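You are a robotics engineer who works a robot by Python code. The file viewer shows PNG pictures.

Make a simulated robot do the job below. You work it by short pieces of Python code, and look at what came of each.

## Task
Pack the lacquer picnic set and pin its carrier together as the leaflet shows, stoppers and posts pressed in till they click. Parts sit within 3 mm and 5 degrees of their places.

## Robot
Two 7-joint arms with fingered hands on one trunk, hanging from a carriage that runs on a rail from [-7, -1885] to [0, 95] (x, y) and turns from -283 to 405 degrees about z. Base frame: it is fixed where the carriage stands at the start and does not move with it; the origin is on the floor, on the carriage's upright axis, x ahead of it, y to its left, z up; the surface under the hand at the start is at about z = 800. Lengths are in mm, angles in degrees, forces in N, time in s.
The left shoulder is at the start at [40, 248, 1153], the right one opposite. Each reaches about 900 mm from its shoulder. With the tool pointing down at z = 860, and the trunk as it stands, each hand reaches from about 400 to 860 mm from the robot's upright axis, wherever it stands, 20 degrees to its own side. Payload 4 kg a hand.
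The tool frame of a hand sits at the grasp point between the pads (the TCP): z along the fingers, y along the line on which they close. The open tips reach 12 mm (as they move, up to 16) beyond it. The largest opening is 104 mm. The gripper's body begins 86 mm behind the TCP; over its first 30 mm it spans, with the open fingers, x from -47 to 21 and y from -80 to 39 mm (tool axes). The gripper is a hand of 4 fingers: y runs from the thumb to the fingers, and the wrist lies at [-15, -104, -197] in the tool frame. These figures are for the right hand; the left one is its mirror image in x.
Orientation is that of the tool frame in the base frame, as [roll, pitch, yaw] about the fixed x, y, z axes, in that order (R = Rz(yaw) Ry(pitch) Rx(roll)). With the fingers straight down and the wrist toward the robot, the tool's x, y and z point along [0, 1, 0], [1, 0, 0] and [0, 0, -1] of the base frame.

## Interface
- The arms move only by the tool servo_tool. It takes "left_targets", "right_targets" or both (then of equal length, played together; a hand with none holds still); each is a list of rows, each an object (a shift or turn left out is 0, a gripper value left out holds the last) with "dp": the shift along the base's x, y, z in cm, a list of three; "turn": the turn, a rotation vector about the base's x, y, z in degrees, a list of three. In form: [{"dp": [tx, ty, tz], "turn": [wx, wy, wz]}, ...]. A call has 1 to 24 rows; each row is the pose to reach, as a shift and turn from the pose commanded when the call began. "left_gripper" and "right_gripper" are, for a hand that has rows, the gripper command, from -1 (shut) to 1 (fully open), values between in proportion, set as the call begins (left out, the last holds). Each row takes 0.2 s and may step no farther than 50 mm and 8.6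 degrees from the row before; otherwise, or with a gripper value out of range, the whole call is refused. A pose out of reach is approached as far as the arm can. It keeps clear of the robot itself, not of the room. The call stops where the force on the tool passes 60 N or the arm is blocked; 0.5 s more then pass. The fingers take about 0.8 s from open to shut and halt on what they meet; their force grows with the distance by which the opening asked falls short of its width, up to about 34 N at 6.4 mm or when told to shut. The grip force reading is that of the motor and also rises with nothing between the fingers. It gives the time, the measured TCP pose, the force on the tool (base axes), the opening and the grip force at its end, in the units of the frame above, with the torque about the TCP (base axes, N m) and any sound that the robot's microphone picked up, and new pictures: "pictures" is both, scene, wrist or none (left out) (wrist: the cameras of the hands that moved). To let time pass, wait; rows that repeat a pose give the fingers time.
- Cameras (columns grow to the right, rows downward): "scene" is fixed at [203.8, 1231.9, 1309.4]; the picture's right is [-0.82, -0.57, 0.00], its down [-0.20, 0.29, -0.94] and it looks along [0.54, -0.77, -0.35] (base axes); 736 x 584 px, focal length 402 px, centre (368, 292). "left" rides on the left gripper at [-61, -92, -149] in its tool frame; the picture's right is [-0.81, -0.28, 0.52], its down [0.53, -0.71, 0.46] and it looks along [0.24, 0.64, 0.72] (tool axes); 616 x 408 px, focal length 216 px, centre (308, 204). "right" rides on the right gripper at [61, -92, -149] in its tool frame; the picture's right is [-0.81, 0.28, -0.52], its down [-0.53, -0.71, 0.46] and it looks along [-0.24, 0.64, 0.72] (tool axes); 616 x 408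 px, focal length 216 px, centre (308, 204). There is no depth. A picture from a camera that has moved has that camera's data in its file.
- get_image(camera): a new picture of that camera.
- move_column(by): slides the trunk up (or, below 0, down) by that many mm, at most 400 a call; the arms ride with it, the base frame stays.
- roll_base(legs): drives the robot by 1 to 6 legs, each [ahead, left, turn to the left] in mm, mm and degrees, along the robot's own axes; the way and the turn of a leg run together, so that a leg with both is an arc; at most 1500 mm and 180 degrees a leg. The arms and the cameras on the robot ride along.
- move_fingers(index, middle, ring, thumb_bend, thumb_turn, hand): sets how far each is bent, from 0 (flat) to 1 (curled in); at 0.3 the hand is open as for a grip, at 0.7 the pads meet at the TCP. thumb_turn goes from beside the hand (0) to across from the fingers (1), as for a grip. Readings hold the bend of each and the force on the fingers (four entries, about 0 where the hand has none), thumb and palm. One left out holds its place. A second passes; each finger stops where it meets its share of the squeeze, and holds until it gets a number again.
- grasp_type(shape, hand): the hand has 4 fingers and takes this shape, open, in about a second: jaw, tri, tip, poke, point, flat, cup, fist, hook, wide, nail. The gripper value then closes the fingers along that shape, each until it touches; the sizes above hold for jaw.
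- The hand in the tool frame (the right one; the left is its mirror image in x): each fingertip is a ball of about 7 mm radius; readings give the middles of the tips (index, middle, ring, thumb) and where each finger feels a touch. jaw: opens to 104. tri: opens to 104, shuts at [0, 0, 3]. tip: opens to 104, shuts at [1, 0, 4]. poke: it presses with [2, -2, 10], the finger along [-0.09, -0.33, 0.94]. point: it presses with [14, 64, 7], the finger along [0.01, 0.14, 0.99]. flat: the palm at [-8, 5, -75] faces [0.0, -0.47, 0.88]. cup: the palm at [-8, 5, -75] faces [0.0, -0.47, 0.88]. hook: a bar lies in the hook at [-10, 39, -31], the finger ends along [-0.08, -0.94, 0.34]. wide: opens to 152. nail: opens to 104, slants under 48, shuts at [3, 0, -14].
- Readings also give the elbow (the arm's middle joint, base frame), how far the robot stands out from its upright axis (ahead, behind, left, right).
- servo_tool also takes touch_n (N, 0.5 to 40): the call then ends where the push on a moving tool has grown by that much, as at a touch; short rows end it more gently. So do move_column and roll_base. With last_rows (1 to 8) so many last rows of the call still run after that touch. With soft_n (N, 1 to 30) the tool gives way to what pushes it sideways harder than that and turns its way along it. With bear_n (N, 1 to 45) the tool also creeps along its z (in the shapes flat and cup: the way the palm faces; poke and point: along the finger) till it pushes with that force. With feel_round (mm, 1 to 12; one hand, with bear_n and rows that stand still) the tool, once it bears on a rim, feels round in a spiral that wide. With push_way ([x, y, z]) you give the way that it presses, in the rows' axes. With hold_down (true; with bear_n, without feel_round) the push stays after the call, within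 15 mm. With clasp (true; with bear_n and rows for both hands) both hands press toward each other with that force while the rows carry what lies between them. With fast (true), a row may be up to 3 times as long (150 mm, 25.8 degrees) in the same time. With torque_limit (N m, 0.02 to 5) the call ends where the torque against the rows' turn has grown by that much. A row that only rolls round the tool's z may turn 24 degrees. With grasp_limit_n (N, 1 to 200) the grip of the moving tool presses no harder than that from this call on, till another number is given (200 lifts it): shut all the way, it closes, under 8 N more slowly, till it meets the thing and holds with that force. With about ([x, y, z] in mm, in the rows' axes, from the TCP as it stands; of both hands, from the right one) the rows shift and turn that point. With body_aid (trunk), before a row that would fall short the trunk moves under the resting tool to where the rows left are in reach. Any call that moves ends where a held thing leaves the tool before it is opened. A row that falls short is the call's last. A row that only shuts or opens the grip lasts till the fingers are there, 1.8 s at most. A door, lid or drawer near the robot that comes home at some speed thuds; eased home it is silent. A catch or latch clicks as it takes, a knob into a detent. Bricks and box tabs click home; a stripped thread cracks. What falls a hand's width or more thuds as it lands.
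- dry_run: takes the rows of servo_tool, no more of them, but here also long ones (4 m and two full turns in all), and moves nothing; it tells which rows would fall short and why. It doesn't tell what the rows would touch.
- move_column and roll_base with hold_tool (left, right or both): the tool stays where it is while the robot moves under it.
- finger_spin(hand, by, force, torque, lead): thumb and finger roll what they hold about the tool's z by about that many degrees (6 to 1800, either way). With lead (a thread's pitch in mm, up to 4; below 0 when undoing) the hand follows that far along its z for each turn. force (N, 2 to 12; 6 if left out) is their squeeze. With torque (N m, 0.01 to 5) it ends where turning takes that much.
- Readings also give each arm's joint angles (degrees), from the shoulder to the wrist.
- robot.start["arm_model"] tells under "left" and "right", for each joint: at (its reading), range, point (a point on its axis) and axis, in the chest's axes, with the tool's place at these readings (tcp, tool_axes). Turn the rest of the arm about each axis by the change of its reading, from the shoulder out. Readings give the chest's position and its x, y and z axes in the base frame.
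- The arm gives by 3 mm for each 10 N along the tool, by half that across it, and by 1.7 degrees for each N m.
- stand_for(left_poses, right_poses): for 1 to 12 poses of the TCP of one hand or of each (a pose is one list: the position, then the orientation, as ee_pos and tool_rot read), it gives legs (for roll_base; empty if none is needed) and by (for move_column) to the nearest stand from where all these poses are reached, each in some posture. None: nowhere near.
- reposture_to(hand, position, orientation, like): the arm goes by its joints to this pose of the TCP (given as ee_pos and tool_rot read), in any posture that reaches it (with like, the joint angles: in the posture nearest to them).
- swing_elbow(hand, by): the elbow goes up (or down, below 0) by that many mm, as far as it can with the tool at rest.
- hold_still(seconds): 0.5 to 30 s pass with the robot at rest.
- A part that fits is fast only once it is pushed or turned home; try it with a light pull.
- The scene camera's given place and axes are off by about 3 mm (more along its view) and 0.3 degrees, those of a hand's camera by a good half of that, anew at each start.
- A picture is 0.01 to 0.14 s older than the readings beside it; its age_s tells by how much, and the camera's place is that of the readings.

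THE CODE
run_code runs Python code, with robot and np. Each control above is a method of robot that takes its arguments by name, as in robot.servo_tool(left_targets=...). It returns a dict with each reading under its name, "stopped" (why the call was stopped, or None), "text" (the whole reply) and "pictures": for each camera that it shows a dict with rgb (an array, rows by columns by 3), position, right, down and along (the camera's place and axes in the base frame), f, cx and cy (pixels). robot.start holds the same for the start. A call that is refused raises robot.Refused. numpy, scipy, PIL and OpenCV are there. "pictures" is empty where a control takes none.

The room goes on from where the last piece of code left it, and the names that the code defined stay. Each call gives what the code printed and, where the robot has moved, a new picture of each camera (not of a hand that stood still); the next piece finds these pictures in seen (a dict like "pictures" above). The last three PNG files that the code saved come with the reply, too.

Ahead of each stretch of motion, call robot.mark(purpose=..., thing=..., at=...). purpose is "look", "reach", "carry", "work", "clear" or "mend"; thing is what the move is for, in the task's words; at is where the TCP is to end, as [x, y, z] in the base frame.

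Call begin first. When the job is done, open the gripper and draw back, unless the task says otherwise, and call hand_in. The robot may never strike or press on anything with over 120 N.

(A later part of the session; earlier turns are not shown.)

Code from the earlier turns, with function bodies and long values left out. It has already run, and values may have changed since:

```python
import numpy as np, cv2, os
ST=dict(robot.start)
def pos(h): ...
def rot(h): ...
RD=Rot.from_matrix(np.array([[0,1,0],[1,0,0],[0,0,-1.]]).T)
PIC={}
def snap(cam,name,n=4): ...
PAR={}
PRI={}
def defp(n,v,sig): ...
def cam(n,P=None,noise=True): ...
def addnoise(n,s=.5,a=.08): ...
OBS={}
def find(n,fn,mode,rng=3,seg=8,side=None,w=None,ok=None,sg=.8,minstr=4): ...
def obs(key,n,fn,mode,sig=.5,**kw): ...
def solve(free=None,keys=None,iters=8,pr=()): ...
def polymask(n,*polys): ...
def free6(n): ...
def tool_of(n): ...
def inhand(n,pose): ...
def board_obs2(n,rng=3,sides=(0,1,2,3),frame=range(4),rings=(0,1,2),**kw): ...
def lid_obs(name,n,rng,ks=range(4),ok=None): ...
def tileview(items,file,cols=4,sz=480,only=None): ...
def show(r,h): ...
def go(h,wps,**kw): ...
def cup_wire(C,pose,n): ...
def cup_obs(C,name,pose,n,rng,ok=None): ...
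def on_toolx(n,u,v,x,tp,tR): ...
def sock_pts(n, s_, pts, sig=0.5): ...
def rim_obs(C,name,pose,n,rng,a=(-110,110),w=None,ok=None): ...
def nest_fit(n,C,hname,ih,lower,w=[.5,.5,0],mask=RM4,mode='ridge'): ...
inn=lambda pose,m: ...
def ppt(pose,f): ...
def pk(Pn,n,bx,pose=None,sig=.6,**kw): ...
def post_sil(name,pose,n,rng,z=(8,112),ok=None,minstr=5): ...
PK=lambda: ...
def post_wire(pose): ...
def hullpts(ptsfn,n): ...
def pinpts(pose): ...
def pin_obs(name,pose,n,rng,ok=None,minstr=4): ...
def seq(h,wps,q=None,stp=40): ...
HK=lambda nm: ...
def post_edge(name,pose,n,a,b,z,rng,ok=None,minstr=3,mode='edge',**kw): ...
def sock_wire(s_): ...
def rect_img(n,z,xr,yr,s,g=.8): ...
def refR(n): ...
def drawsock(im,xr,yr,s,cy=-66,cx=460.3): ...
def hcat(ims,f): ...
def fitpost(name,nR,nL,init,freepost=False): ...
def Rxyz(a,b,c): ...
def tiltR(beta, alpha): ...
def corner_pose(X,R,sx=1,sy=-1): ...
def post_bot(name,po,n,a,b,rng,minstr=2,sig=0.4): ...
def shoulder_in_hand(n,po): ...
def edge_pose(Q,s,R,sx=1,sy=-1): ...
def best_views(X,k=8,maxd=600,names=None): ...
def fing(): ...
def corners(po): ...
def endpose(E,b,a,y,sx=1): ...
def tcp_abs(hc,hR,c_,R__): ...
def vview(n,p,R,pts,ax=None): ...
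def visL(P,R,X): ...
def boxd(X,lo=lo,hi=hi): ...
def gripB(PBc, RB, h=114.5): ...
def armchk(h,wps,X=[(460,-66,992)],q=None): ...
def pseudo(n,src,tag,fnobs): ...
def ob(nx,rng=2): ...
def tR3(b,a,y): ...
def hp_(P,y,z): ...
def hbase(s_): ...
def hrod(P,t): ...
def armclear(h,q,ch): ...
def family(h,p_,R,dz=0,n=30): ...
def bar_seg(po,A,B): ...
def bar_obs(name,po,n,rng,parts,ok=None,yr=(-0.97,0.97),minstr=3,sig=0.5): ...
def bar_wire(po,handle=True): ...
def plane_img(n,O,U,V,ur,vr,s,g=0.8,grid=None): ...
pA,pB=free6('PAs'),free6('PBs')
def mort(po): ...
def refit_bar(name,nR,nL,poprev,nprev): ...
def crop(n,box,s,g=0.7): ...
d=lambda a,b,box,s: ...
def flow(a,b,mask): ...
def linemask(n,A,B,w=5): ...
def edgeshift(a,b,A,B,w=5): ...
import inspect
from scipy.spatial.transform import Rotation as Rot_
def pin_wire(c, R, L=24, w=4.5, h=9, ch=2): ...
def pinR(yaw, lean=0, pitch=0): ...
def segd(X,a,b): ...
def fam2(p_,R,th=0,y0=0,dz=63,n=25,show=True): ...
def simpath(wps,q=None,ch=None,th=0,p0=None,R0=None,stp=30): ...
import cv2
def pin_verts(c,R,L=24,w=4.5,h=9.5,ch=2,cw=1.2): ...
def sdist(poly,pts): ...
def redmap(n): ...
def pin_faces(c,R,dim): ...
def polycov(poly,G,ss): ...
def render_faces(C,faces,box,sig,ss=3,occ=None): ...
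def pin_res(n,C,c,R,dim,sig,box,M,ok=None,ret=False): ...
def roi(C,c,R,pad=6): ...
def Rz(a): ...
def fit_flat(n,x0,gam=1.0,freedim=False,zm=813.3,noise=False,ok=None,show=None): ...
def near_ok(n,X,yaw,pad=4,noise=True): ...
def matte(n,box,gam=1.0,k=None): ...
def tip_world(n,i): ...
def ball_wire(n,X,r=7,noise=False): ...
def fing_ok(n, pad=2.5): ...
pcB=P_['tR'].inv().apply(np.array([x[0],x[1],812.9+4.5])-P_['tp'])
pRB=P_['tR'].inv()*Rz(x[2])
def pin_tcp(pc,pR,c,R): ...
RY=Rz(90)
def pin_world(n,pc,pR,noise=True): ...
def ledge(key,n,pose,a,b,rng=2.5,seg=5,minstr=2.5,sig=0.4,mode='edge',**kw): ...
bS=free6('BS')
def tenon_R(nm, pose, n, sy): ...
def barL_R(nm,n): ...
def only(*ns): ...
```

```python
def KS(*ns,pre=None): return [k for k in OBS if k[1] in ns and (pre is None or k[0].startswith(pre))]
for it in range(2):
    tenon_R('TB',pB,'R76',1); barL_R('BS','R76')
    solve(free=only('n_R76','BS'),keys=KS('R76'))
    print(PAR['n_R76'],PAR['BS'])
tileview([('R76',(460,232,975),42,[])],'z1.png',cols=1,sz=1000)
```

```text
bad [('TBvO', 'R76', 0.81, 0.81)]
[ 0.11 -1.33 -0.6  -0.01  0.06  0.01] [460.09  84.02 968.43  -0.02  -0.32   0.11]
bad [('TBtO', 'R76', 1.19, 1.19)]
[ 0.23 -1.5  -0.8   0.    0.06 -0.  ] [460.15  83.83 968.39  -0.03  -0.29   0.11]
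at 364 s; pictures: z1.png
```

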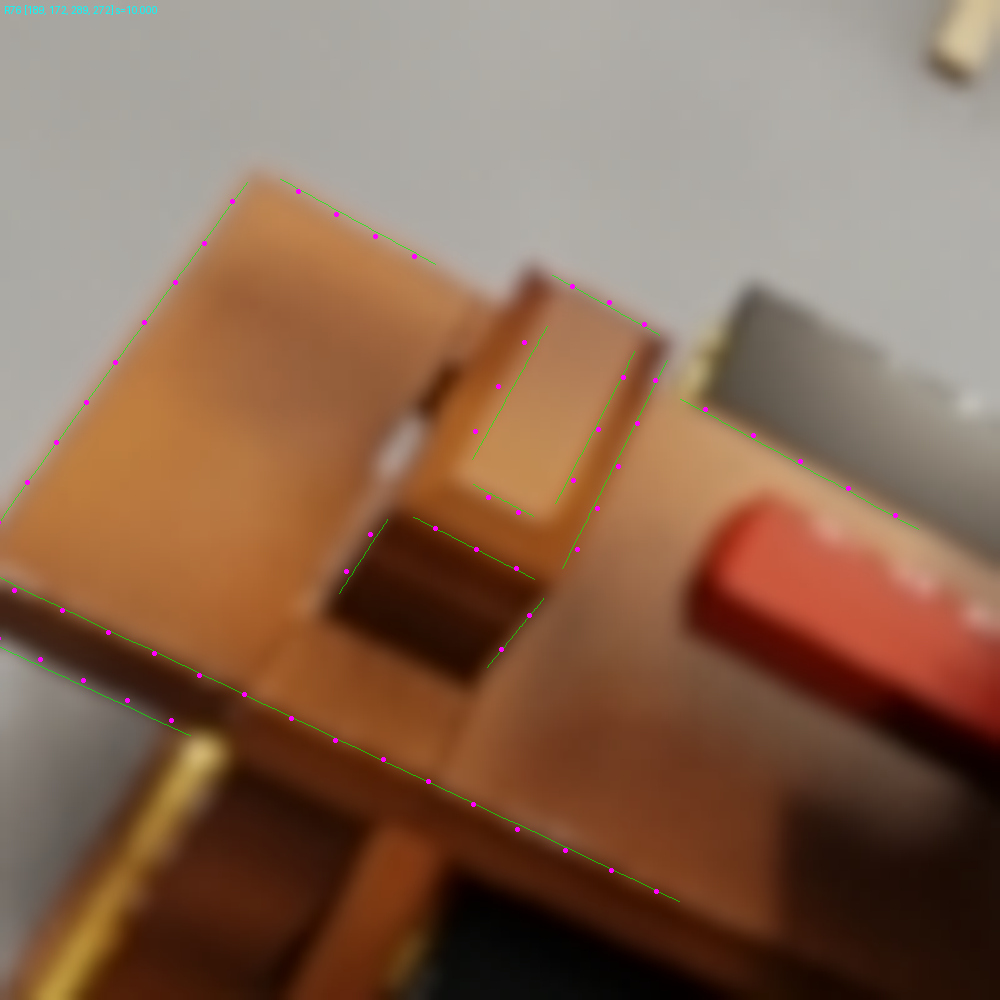

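```python
TH=6.9
def tenon_R(nm,pose,n,parts=None):
    z=157; zc=154; t=TH-2.9
    E_={'tN':((-9.9,-3,z),(-9.9,3,z)),'tO':((-8,t,z),(6,t,z)),'tI':((-8,-t,z),(8,-t,z)),'cI':((-11,-TH,zc),(11,-TH,zc)),'cO':((2,TH,zc),(12,TH,zc)),
        'cF':((12.9,-5,zc),(12.9,5,zc)),'cN':((-12.9,-5,zc),(-12.9,5,zc)),'vO':((-12.9,TH,138),(-12.9,TH,152)),'vI':((-12.9,-TH,138),(-12.9,-TH,152))}
    for k,(a,b) in E_.items():
        if parts is None or k in parts: ledge(nm+k,n,pose,a,b,rng=1.8,seg=4)
def tenon_L(nm,pose,n):
    z=157; zc=154; t=TH-2.9
    E_={'cO':((-11,TH,zc),(11,TH,zc)),'tI':((-9,-t,z),(-2,-t,z)),'vN':((-12.9,TH,138),(-12.9,TH,153)),'vF':((12.9,TH,138),(12.9,TH,153)),'vFI':((12.9,-TH,138),(12.9,-TH,151)),
        'cN':((-12.9,-4,zc),(-12.9,5,zc)),'cF':((12.9,-5,zc),(12.9,5,zc))}
    for k,(a,b) in E_.items(): ledge(nm+k,n,pose,a,b,rng=1.3,seg=3,sg=0.6)
def barL_L(nm,n):
    ledge(nm+'end',n,bS,(-20,180,0),(20,180,0),rng=1.5)
    ledge(nm+'near',n,bS,(-22,140,0),(-22,178,0),rng=1.5)
    ledge(nm+'far',n,bS,(22,100,0),(22,178,0),rng=1.5)
def pin_R(nm,pose,n,x0=-6,parts=None):
    L=24.3; w_=4.5; h_=4.5
    # pin frame: x along (front +), y left of it, z up; near side is +y when the pin points to world +y
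    E_={'tF':((x0,-w_,h_),(L-3,-w_,h_)),'tN':((x0,w_,h_),(L-3,w_,h_)),'bN':((x0,w_,-h_),(L-3,w_,-h_)),'fT':((L-2,-3.5,h_),(L-2,3.5,h_)),'fB':((L,-2.5,-h_+1.5),(L,3,-h_+1.5))}
    for k,(a,b) in E_.items():
        if parts is None or k in parts: ledge(nm+k,n,pose,a,b,rng=1.8,seg=4)
def pin_L(nm,pose,n):
    L=24.3; w_=4.5; h_=4.5
    E_={'tF':((0,-w_,h_),(L-3,-w_,h_)),'tN':((0,w_,h_),(L-3,w_,h_)),'bF':((-5,-w_,-h_),(L-5,-w_,-h_))}
    for k,(a,b) in E_.items(): ledge(nm+k,n,pose,a,b,rng=1.6,seg=3,sg=0.6)
    ledge(nm+'hl',n,pose,(L-2,-3.5,h_),(L-2,3.5,h_),rng=2,seg=3,mode='ridge',sig=0.8)
addnoise('L96'); PRI['n_L96']=(np.zeros(6),np.array([1,1,1,.12,.12,.12]))
c_,R_=pin_world('R76',pcB,pRB)
def pinpose(nm):
    return lambda P:(P[nm][:3],(Rot_.from_rotvec(np.radians(P[nm][3:]))*RY).as_matrix())
defp('PN1',np.r_[c_,(R_*RY.inv()).as_rotvec(degrees=True)],[2,2,2,2,3,2]); pn1=pinpose('PN1'); print(PAR['PN1'])
for it in range(3):
    tenon_R('TB',pB,'R76'); barL_R('BS','R76'); tenon_L('TB',pB,'L96'); barL_L('BS','L96')
    pin_R('PN1',pn1,'R76'); pin_L('PN1',pn1,'L96')
    solve(free=only('n_R76','BS','n_L96','PN1'),keys=KS('R76','L96'))
    print(PAR['n_R76'],PAR['n_L96'],PAR['BS'],PAR['PN1'])
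c_,R_=pn1(PAR); print('front',c_+R_@[24.3,0,0],'rear',c_-R_@[24.3,0,0])
tileview([('R76',(460,215,978),40,[]),('L96',(460,215,978),40,[])],'z1.png',cols=2,sz=900)
```

```text
[460.97 191.66 981.76   0.2    0.05   0.38]
bad [('PN1tF', 'R76', -0.46, 0.77)]
[-0.01 -1.69 -0.54  0.04  0.1  -0.01] [-0.51 -0.99  0.04  0.02 -0.03  0.  ] [460.25  83.82 968.05  -0.09  -0.27   0.09] [459.26 191.76 982.21  -0.5   -0.14  -0.27]
bad [('PN1tF', 'R76', -0.24, 0.66), ('PN1tN', 'L96', 0.87, 0.89)]
[-0.06 -1.69 -0.44  0.04  0.11 -0.01] [-0.55 -1.11 -0.02  0.02 -0.04  0.01] [460.22  83.83 968.06  -0.09  -0.29   0.09] [458.99 191.87 982.2    0.15  -1.21  -0.94]
bad [('PN1tF', 'R76', -0.24, 0.65), ('PN1tN', 'L96', 0.83, 0.85)]
[-0.07 -1.68 -0.42  0.04  0.1  -0.01] [-0.52 -1.07 -0.01  0.02 -0.03  0.  ] [460.23  83.84 968.05  -0.09  -0.29   0.09] [458.99 191.9  982.2    0.27  -1.26  -0.83]
front [459.34 216.19 982.31] rear [458.64 167.6  982.08]
at 364 s; pictures: z1.png
```

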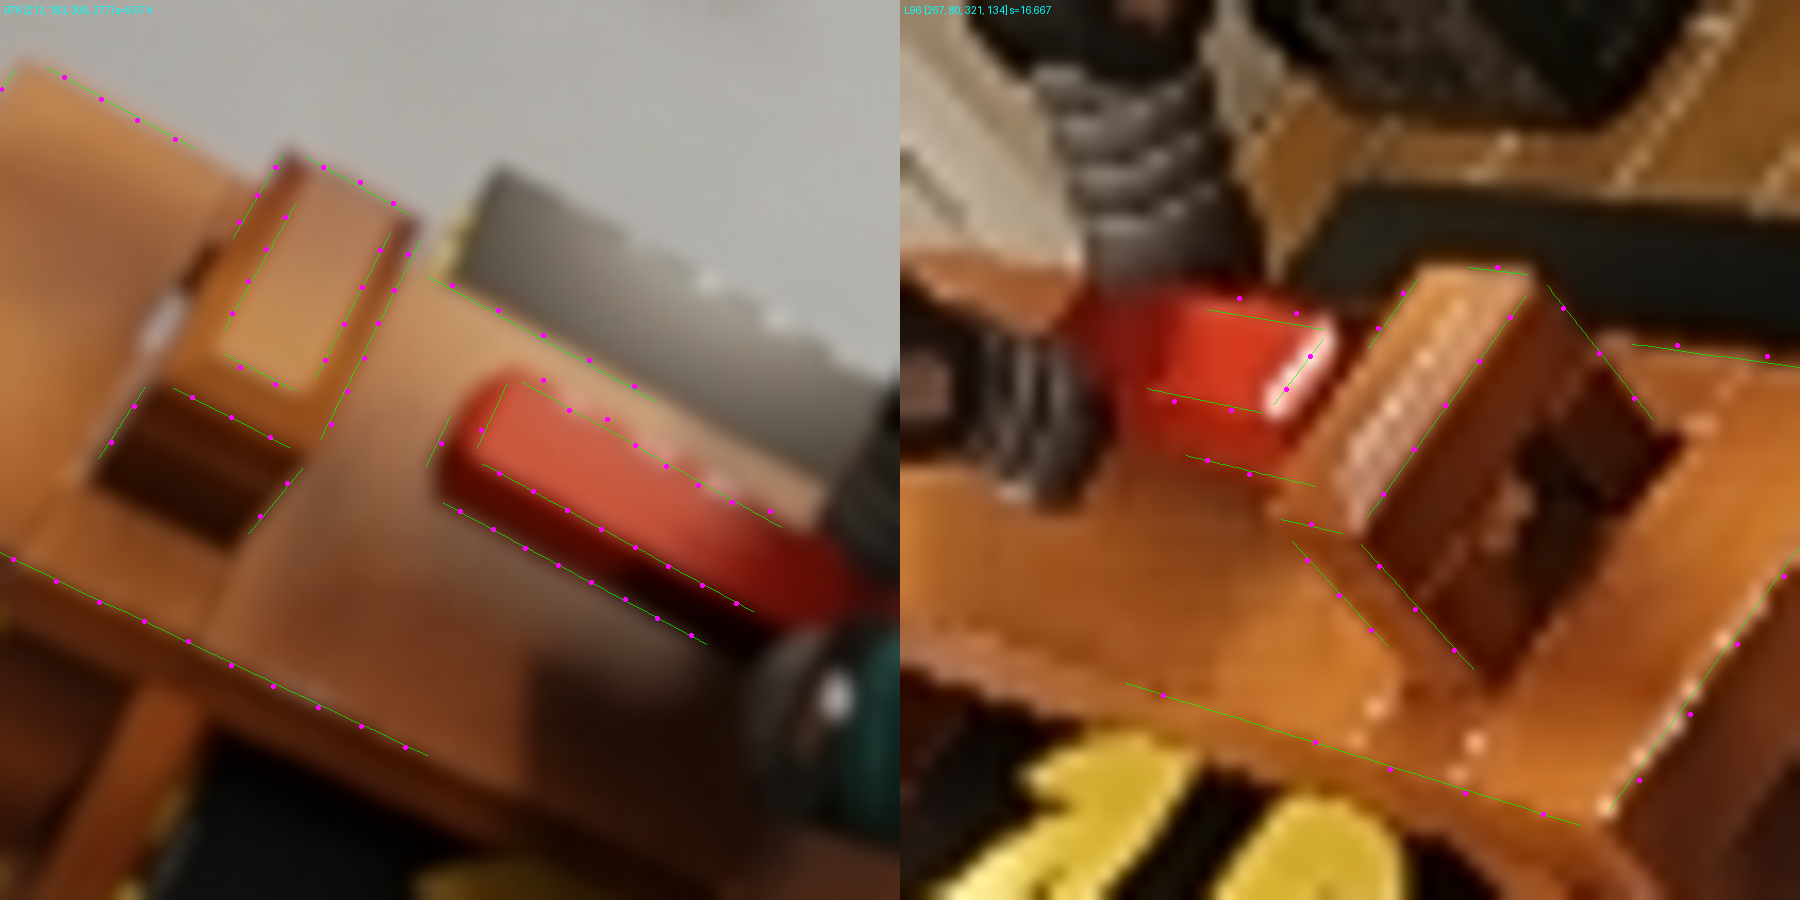

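```python
hc1,hR1=inhand('R76',pn1)
print('in hand now',hc1,hR1.apply([1,0,0]),hR1.apply([0,0,1]),'was',pcB,pRB.apply([1,0,0]),pRB.apply([0,0,1]))
it=[]
for n in ('R74','R75','R76'):
    c_,R_=pin_world(n,hc1,hR1)
    it.append((n,c_+R_.apply([6,0,0]),28,pin_wire(c_,R_,L=24.3,h=9)))
for n in ('R74','R75','R76'):
    c_,R_=pin_world(n,hc1,hR1)
    it.append((n,c_+R_.apply([6,0,0]),28,[]))
tileview(it,'z1.png',cols=3,sz=600,only='xx')
```

```text
in hand now [17.32 -3.64  7.73] [ 1.   -0.04 -0.01] [-0.01  0.02 -1.  ] was [17.   -1.94  7.86] [ 1.   -0.06 -0.01] [-0.    0.05 -1.  ]
at 364 s; pictures: z1.png
```

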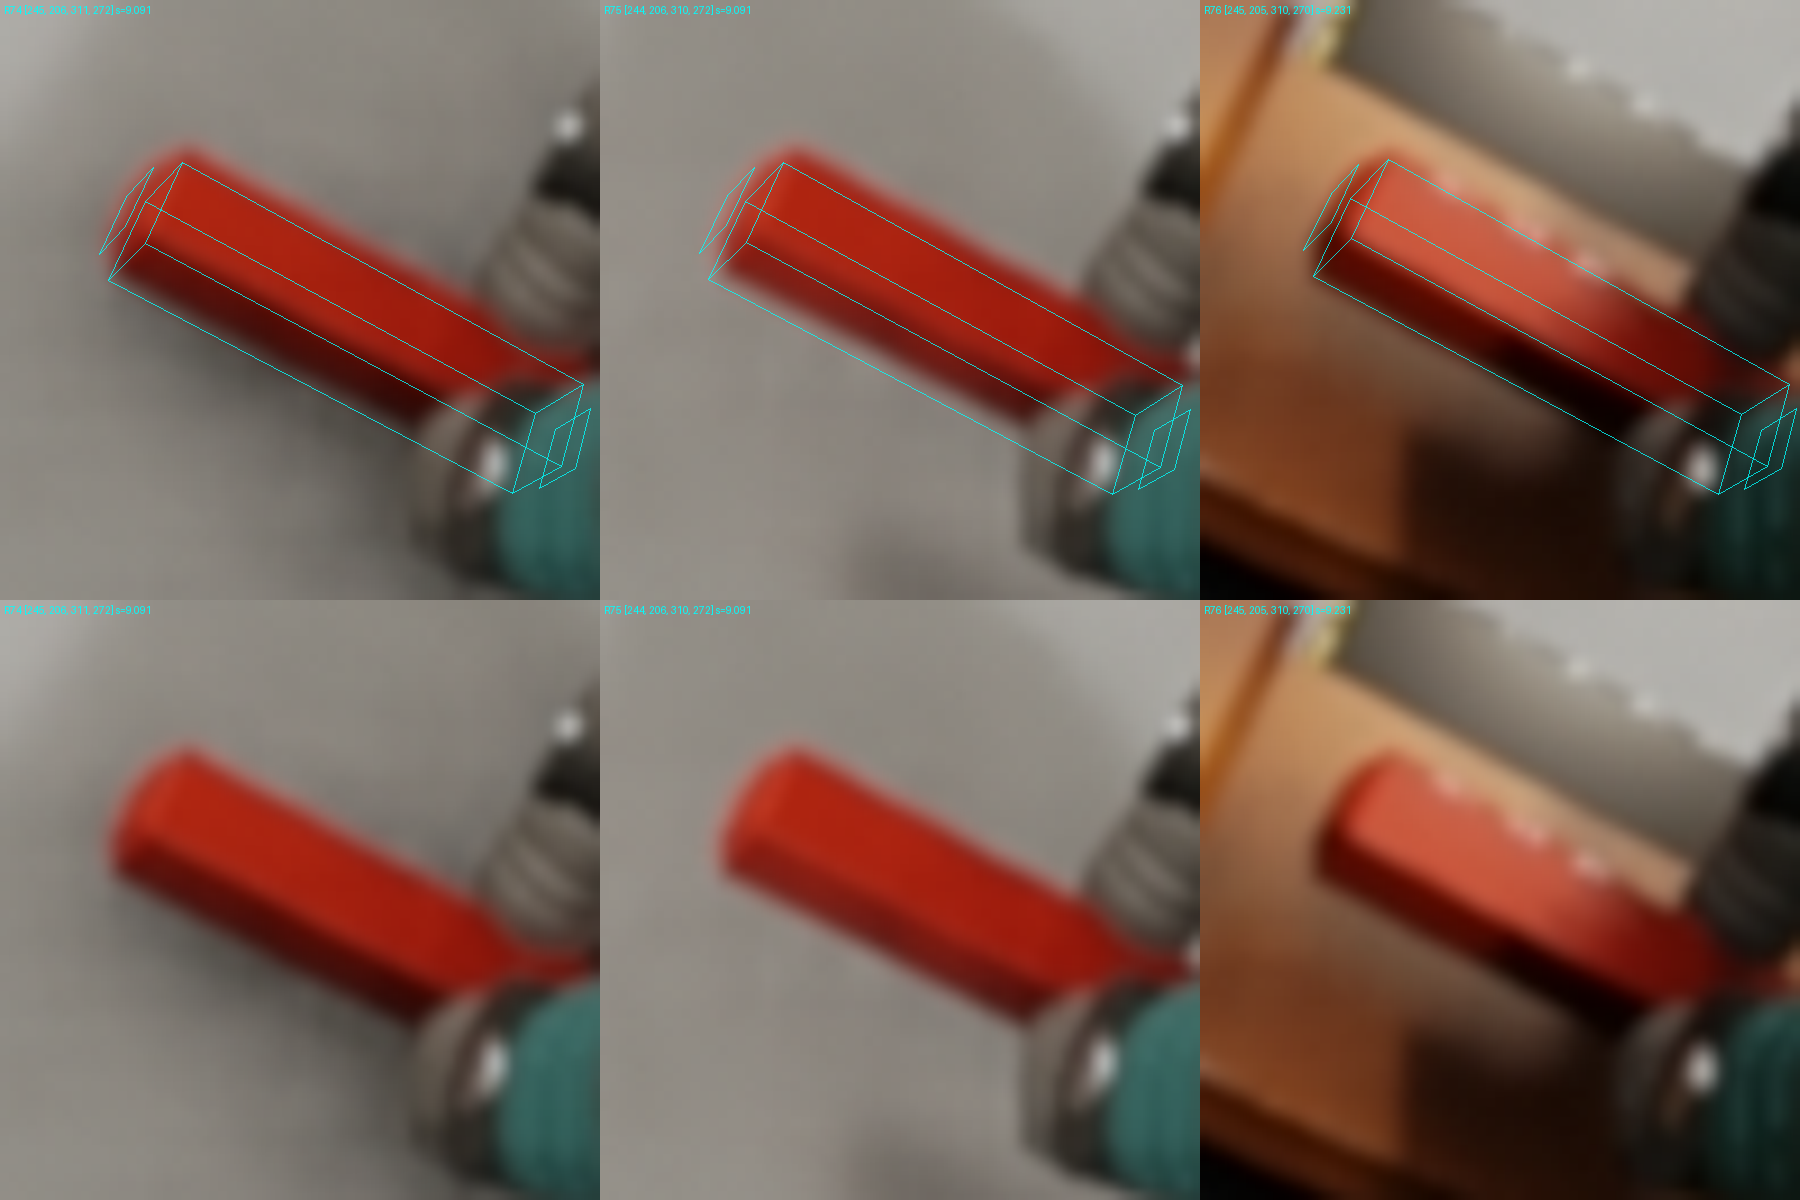

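```python
def move_pin(n,pose,c,R=RY):
    c0,R0=pose(PAR); R0=Rot_.from_matrix(R0); t=tool_of(n)
    dR=R*R0.inv()
    pt=np.array(c,float)+dR.apply(t[0]-c0)
    return pos('right')+(pt-t[0]), dR*rot('right')
Rw=Rot_.from_rotvec([0.2,-0.6,0],degrees=True)*RY
p_,R_=move_pin('R76',pn1,[460.3,223.2-24.3,974.2],Rw)
print(p_,(R_*RD.inv()).as_rotvec(degrees=True))
r=go('right',[(p_,R_)],step=2.5,touch_n=2.5)
snap('right','R77'); snap('left','L97')
def refit_pin(nm,nR,nL,hc,hR,prevR,prevL,left=True,parts=None,tparts=None,x0=-6):
    addnoise(nR); PRI['n_'+nR]=(np.zeros(6),np.array([1,1,1,.12,.12,.12])); PAR['n_'+nR]=PAR['n_'+prevR].copy()*0.7
    addnoise(nL); PRI['n_'+nL]=(np.zeros(6),np.array([1,1,1,.12,.12,.12])); PAR['n_'+nL]=PAR['n_'+prevL].copy()
    for it in range(3):
        tenon_R('TB',pB,nR,tparts); barL_R('BS',nR); OBS.pop(('BSfar2',nR),None); tenon_L('TB',pB,nL); barL_L('BS',nL)
        solve(free=only('n_'+nR,'n_'+nL),keys=KS(nR,nL))
    c_,R_=pin_world(nR,hc,hR)
    defp(nm,np.r_[c_,(R_*RY.inv()).as_rotvec(degrees=True)],[1.2,1,0.4,0.5,1.5,1.5]); ps=pinpose(nm); print('pred',PAR[nm],PAR['n_'+nR],PAR['n_'+nL])
    for it in range(2):
        pin_R(nm,ps,nR,x0,parts)
        solve(free=only(nm),keys=KS(nR,nL,pre=nm))
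    c_,R_=ps(PAR); print('fit',PAR[nm],'front',c_+R_@[24.3,0,0],'rear',c_-R_@[24.3,0,0])
    return ps
pn2=refit_pin('PN2','R77','L97',hc1,hR1,'R76','L96')
c_,R_=pn2(PAR); ex=pin_wire(c_,Rot_.from_matrix(R_),L=24.3,h=9)
tileview([('R77',(460,215,978),40,[]),('L97',(460,210,978),40,ex)],'z1.png',cols=2,sz=900)
```

```text
[463.05 183.15 982.49] [-0.14 -2.05 -2.27]
right pos [461.6 183.4 982.7] rot [-0.04 -1.9  -2.7 ] F [-0.3, -1.0, -0.3] T [-0.02, 0.0, 0.0] w 4.7 ff [6.2, 0.0, 0.1, 0.0, 6.2, 0.0] stop None t 365.0
   > right_touch: [[0.8, 4.4, 4.0], -, -, [0.1, -5.9, 3.1]]
bad [('BSnearb', 'R77', -0.69, 0.71)]
bad [('BSnearb', 'R77', -0.7, 0.72)]
bad [('BSnearb', 'R77', -0.69, 0.71)]
pred [458.04 200.39 975.78   0.32  -0.53  -0.38] [-0.99 -0.48  0.91  0.05  0.03  0.04] [ 0.71 -0.04 -1.87  0.1  -0.1   0.04]
bad []
bad [('PN2tF', 'R77', -0.26, 0.69)]
fit [459.83 199.24 975.98   0.37   0.47  -0.27] front [459.95 223.54 976.13] rear [459.72 174.94 975.82]
at 365 s; pictures: scene, right, z1.png
```

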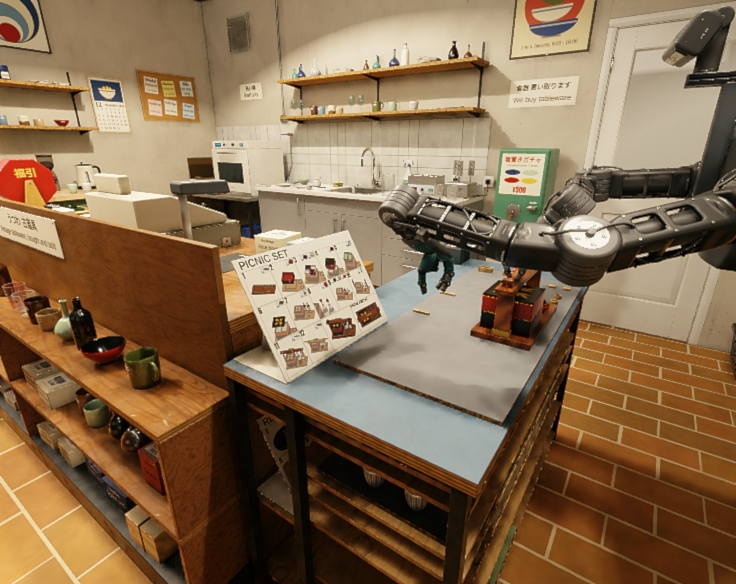

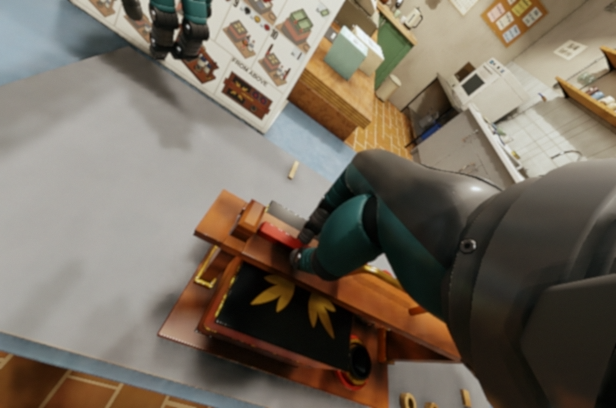

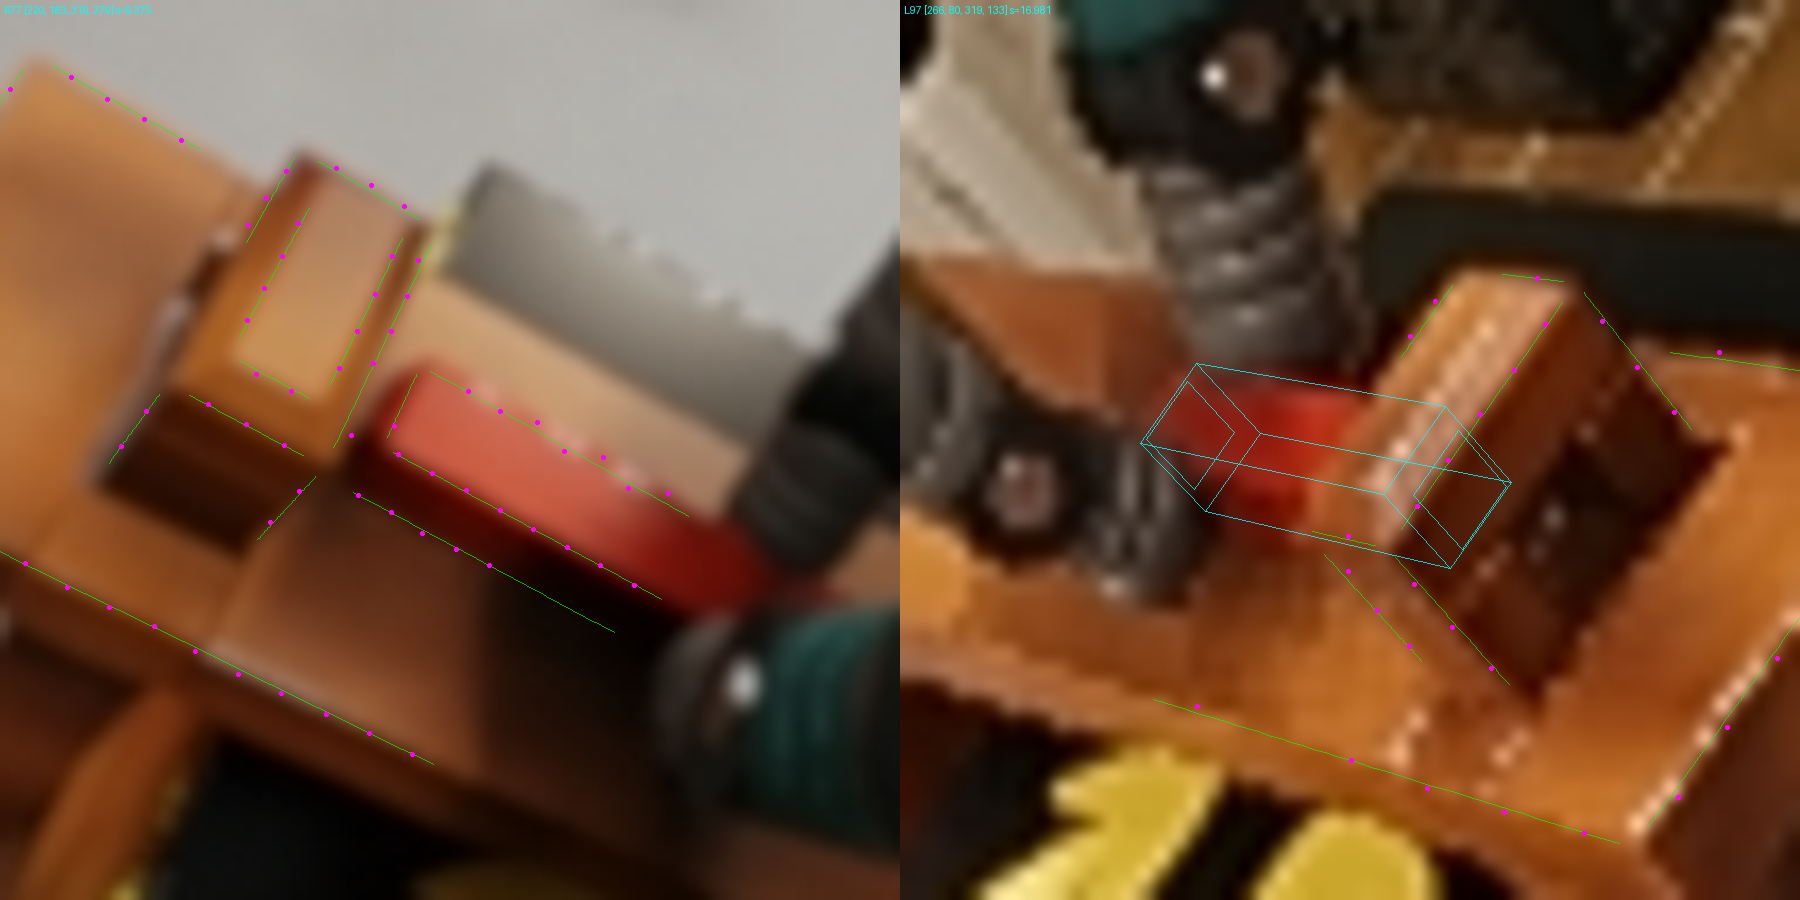

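```python
print(PIC['L96']['tp'],PIC['L97']['tp'],PIC['R76']['tp'],PIC['R77']['tp'],ST['chest position'])
# differential camera motion from optical flow of the static scene
def flow_rel(a,b,mask_fn,depth_fn):
    A_=cv2.cvtColor(PIC[a]['rgb'],cv2.COLOR_RGB2GRAY); B_=cv2.cvtColor(PIC[b]['rgb'],cv2.COLOR_RGB2GRAY)
    p0=cv2.goodFeaturesToTrack(A_,400,0.01,5,mask=mask_fn)
    p1,st,er=cv2.calcOpticalFlowPyrLK(A_,B_,p0,None,winSize=(13,13),maxLevel=2)
    return p0[st[:,0]==1,0],p1[st[:,0]==1,0]
m=np.full((408,616),255,np.uint8); m[:135,200:330]=0; m[150:,330:]=0
p0,p1=flow_rel('L96','L97',m,None); dd=p1-p0
print('left flow median',np.median(dd,0),len(dd))
near=(np.abs(p0-[310,120])<50).all(1); print('near',np.median(dd[near],0),near.sum())
def pin_L2(nm,pose,n):
    w_=4.5; h_=4.5
    E_={'tF':((-10,-w_,h_),(6,-w_,h_)),'tN':((-6,w_,h_),(8,w_,h_)),'bF':((-14,-w_,-h_),(0,-w_,-h_))}
    for k,(a,b) in E_.items(): ledge(nm+k,n,pose,a,b,rng=1.6,seg=2,sg=0.6)
pin_L2('PN2',pn2,'L97')
PRI['PN2']=(PRI['PN2'][0],np.array([3,2,3,0.5,1.5,1.5]))
solve(free=only('PN2'),keys=KS('R77','L97',pre='PN2')); c_,R_=pn2(PAR); print(PAR['PN2'],c_+R_@[24.3,0,0])
tileview([('L96',(460,200,982),34,[]),('L97',(460,200,982),34,[])],'z1.png',cols=2,sz=900)
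tileview([('L96',(460,200,982),34,[]),('L97',(460,200,982),34,[])],'z2.png',cols=2,sz=900,only='xx')
```

```text
[589.5 400.1 987.7] [589.6 400.  988.2] [461.4 176.1 990.5] [461.6 183.4 982.7] [0.4, 1.0, 1214.1]
left flow median [ 0.25 -0.  ] 400
near [0.27 0.03] 29
bad [('PN2tF', 'R77', -0.31, 0.7)]
[460.43 198.99 975.02   0.37   0.83  -0.09] [460.47 223.29 975.18]
at 365 s; pictures: z1.png, z2.png
```

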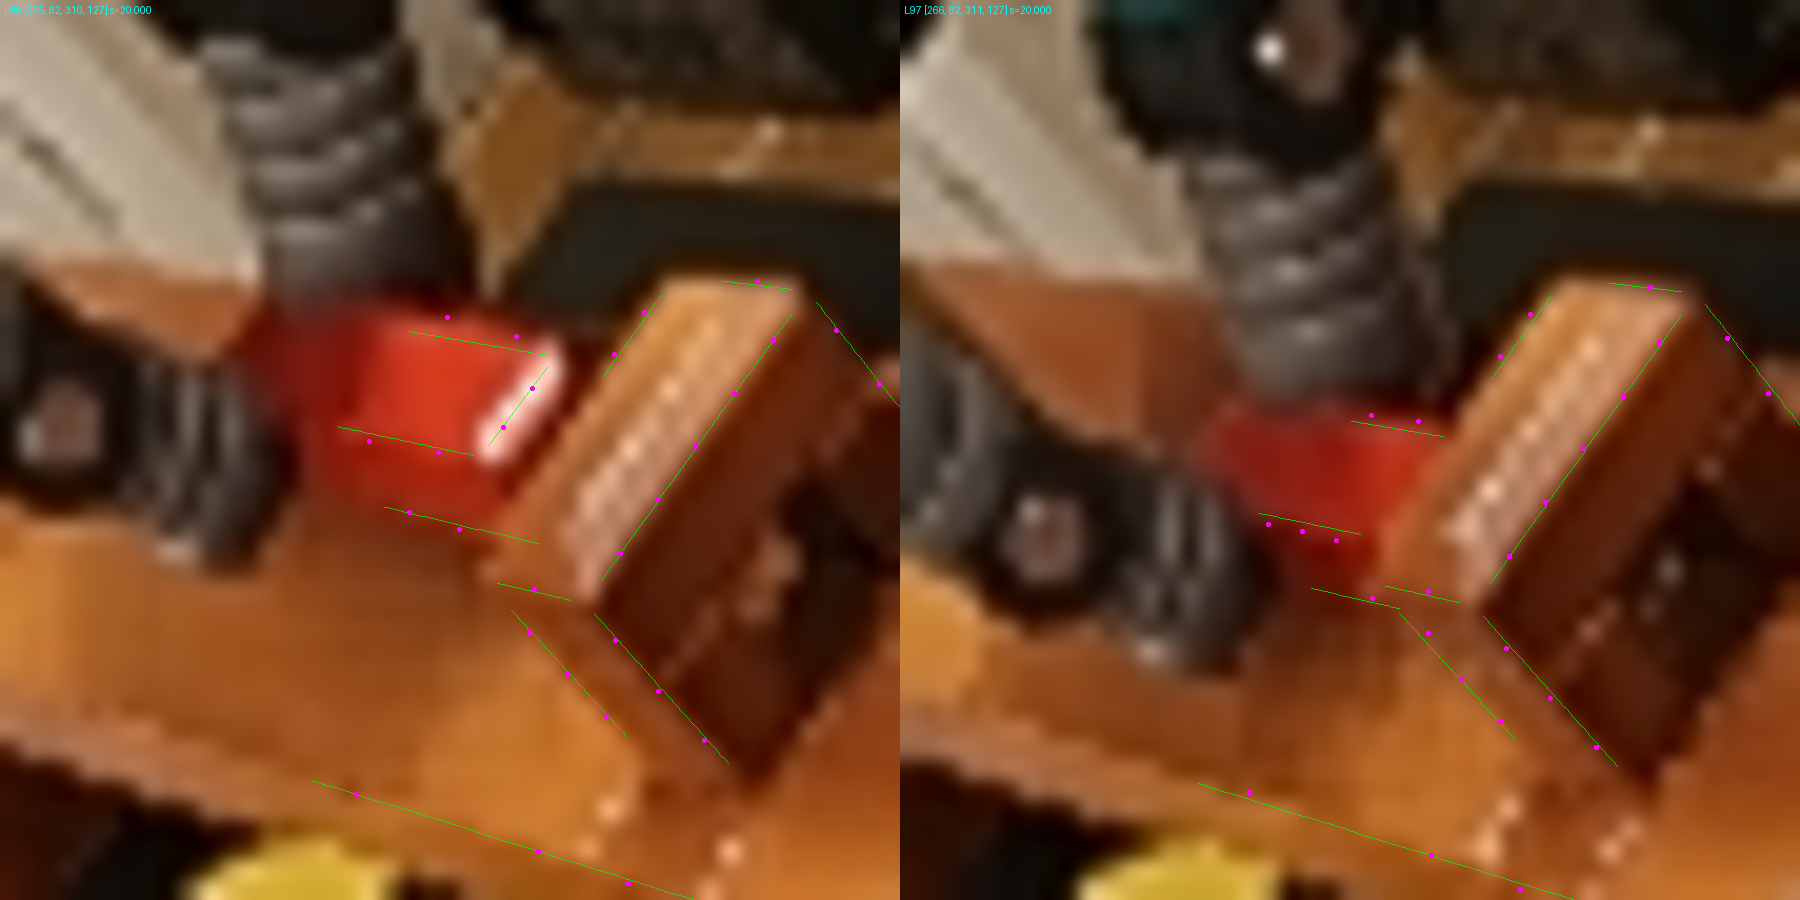

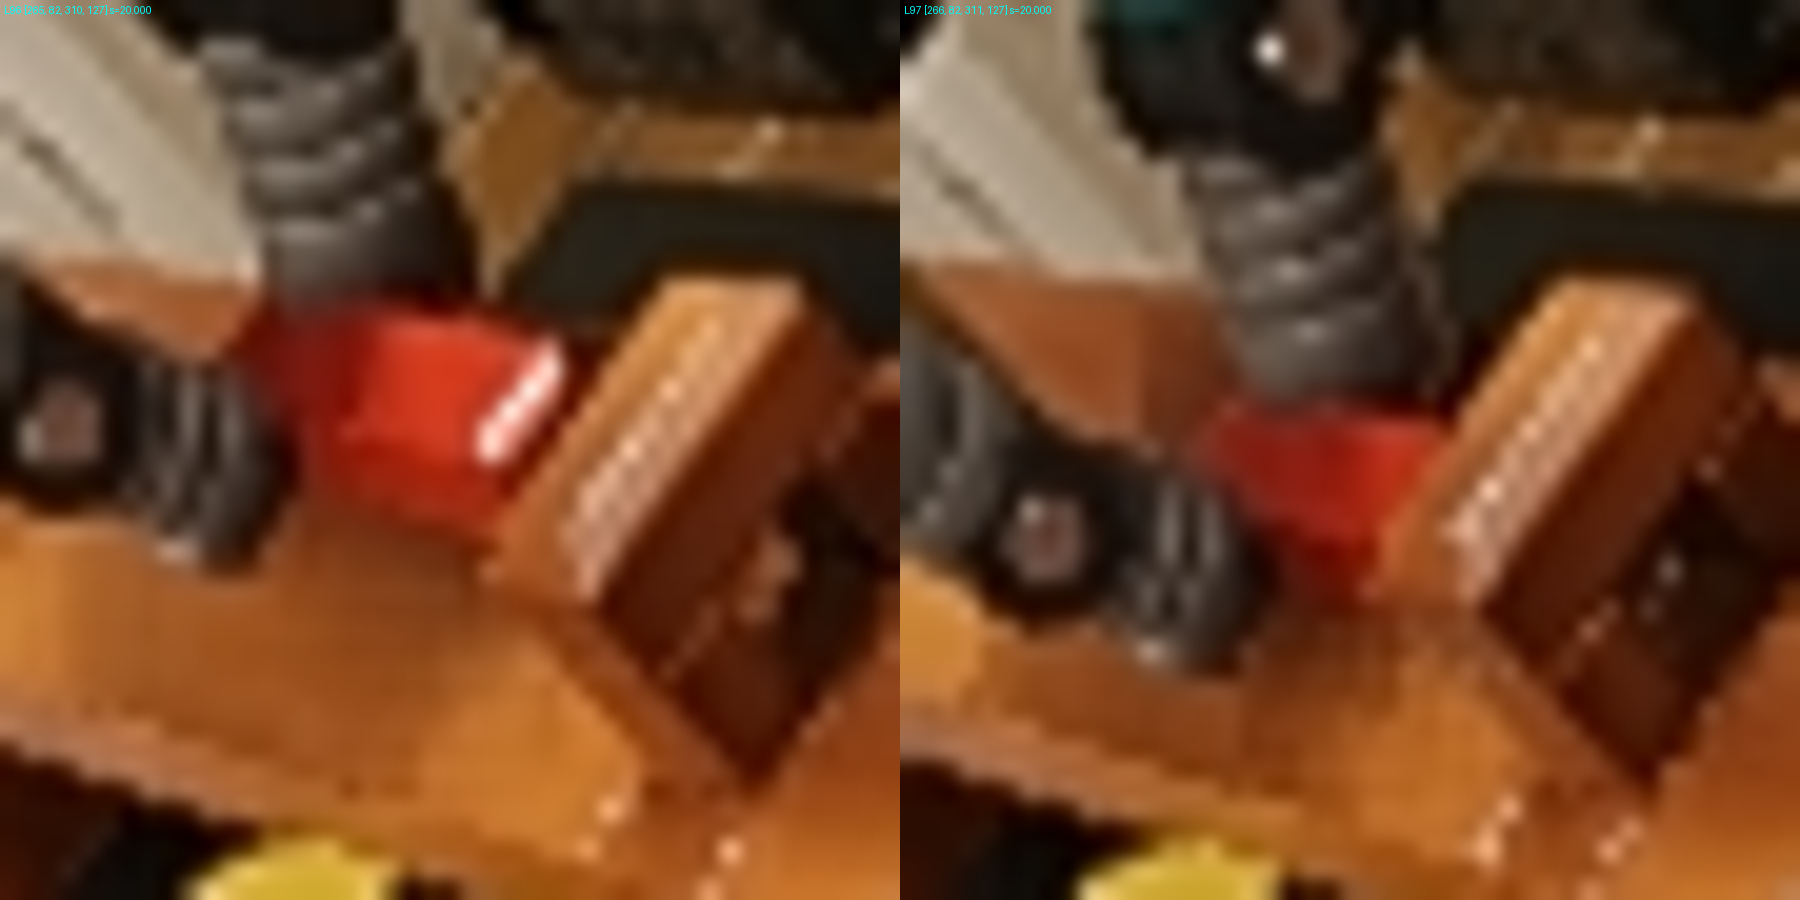

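```python
hc2,hR2=inhand('R77',pn2)
robot.mark(purpose="work",thing="pin",at=[461.6,217.5,982.])
p=pos('right'); R_=Rot_.from_rotvec([-0.2,0,0],degrees=True)*rot('right')
r=go('right',[(p+[-0.1,1.5,-0.7],R_),(p+[-0.1,22,-0.8],R_)],step=2.5,touch_n=2,blend=1)
snap('right','R78'); snap('left','L98')
pn3=refit_pin('PN3','R78','L98',hc2,hR2,'R77','L97',parts=('tF','tN','bN'),x0=-6) if False else None
tileview([('R78',(460,225,978),40,[]),('L98',(460,225,978),40,[])],'z1.png',cols=2,sz=900,only='xx')
```

```text
right pos [463.  204.7 980.8] rot [-0.04 -1.9  -2.7 ] F [-0.2, 0.2, -0.5] T [0.02, -0.03, 0.02] w 4.7 ff [6.3, 0.0, 0.0, 0.0, 6.2, 0.1] stop None t 367.3
   > right_touch: [[1.1, 3.9, 4.3], -, -, [-0.2, -5.7, 3.2]]
at 367 s; pictures: scene, right, z1.png
```

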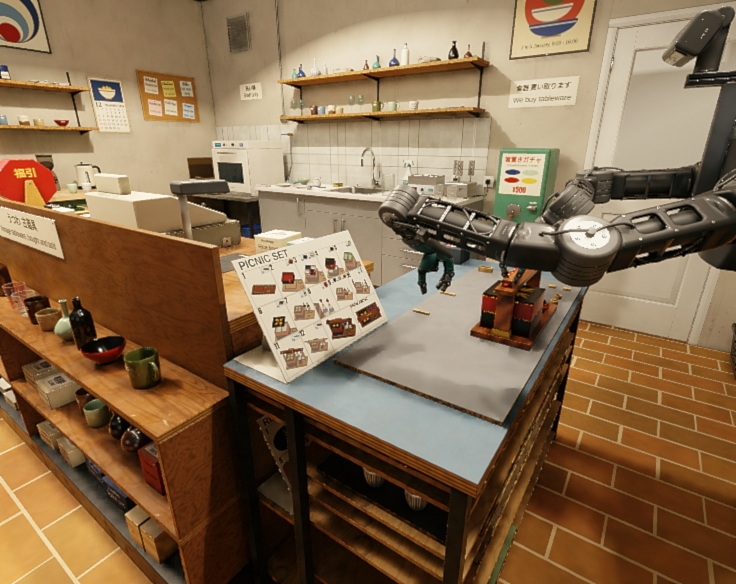

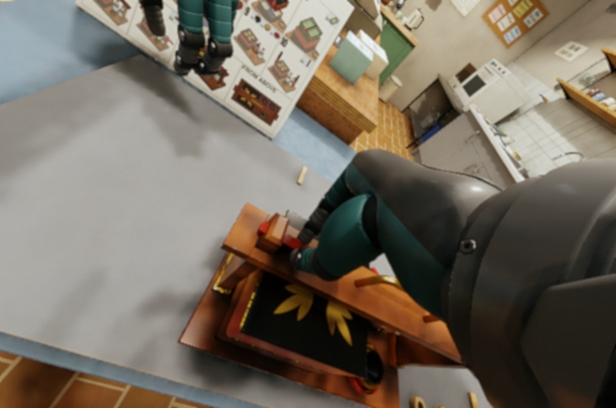

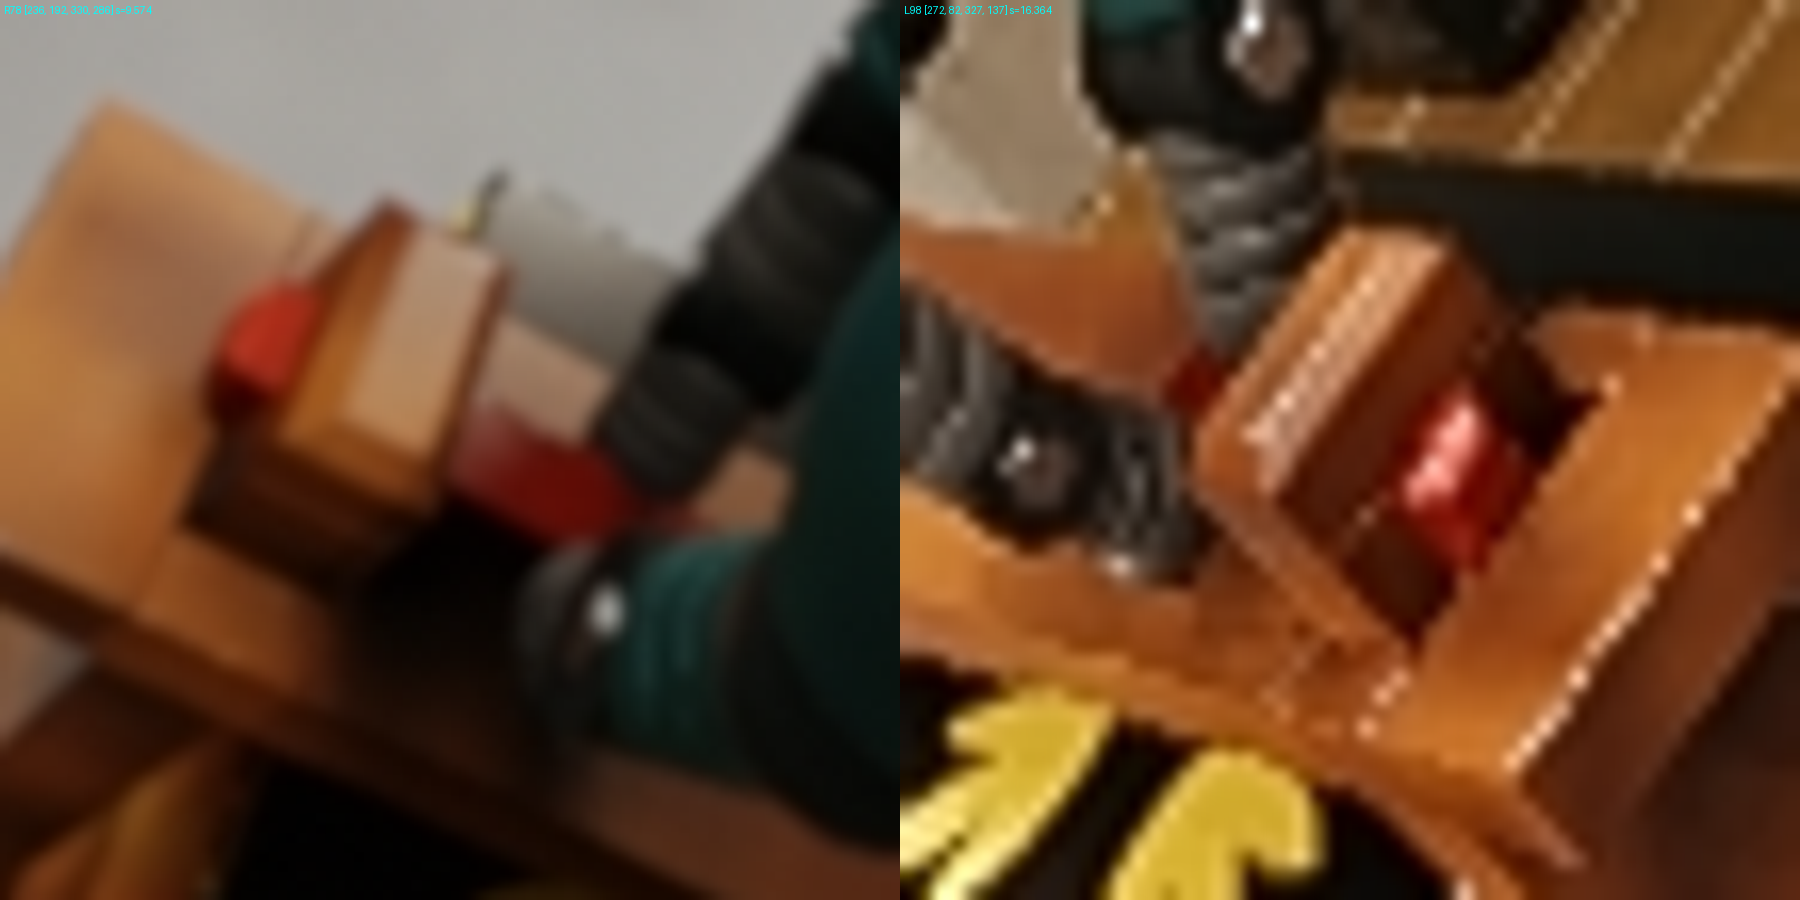

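```python
def camfit_B(nR,prevR):
    addnoise(nR); PRI['n_'+nR]=(np.zeros(6),np.array([0.7,1,0.6,.1,.1,.1])); PAR['n_'+nR]=PAR['n_'+prevR].copy()*0.5
    for it in range(3):
        tenon_R('TB',pB,nR,('tN','tO','cF','cN','vO','cO')); barL_R('BS',nR); OBS.pop(('BSfar2',nR),None); OBS.pop(('BSnearb',nR),None)
        solve(free=only('n_'+nR),keys=KS(nR))
    print(PAR['n_'+nR])
camfit_B('R78','R77')
c_,R_=pin_world('R78',hc2,hR2); print('pred centre',c_,'front',c_+R_.apply([24.3,0,0]))
ex=pin_wire(c_,R_,L=24.3,h=9)
tileview([('R78',(460,232,978),36,ex),('L98',(460,232,978),36,ex)],'z1.png',cols=2,sz=900)
```

```text
bad []
bad []
bad [('TBcF', 'R78', -0.44, 0.79), ('TBcO', 'R78', 0.92, 1.1)]
[ 0.16 -2.23 -0.33 -0.01 -0.01 -0.05]
pred centre [463.01 218.53 971.86] front [463.09 242.83 972.  ]
at 367 s; pictures: z1.png
```

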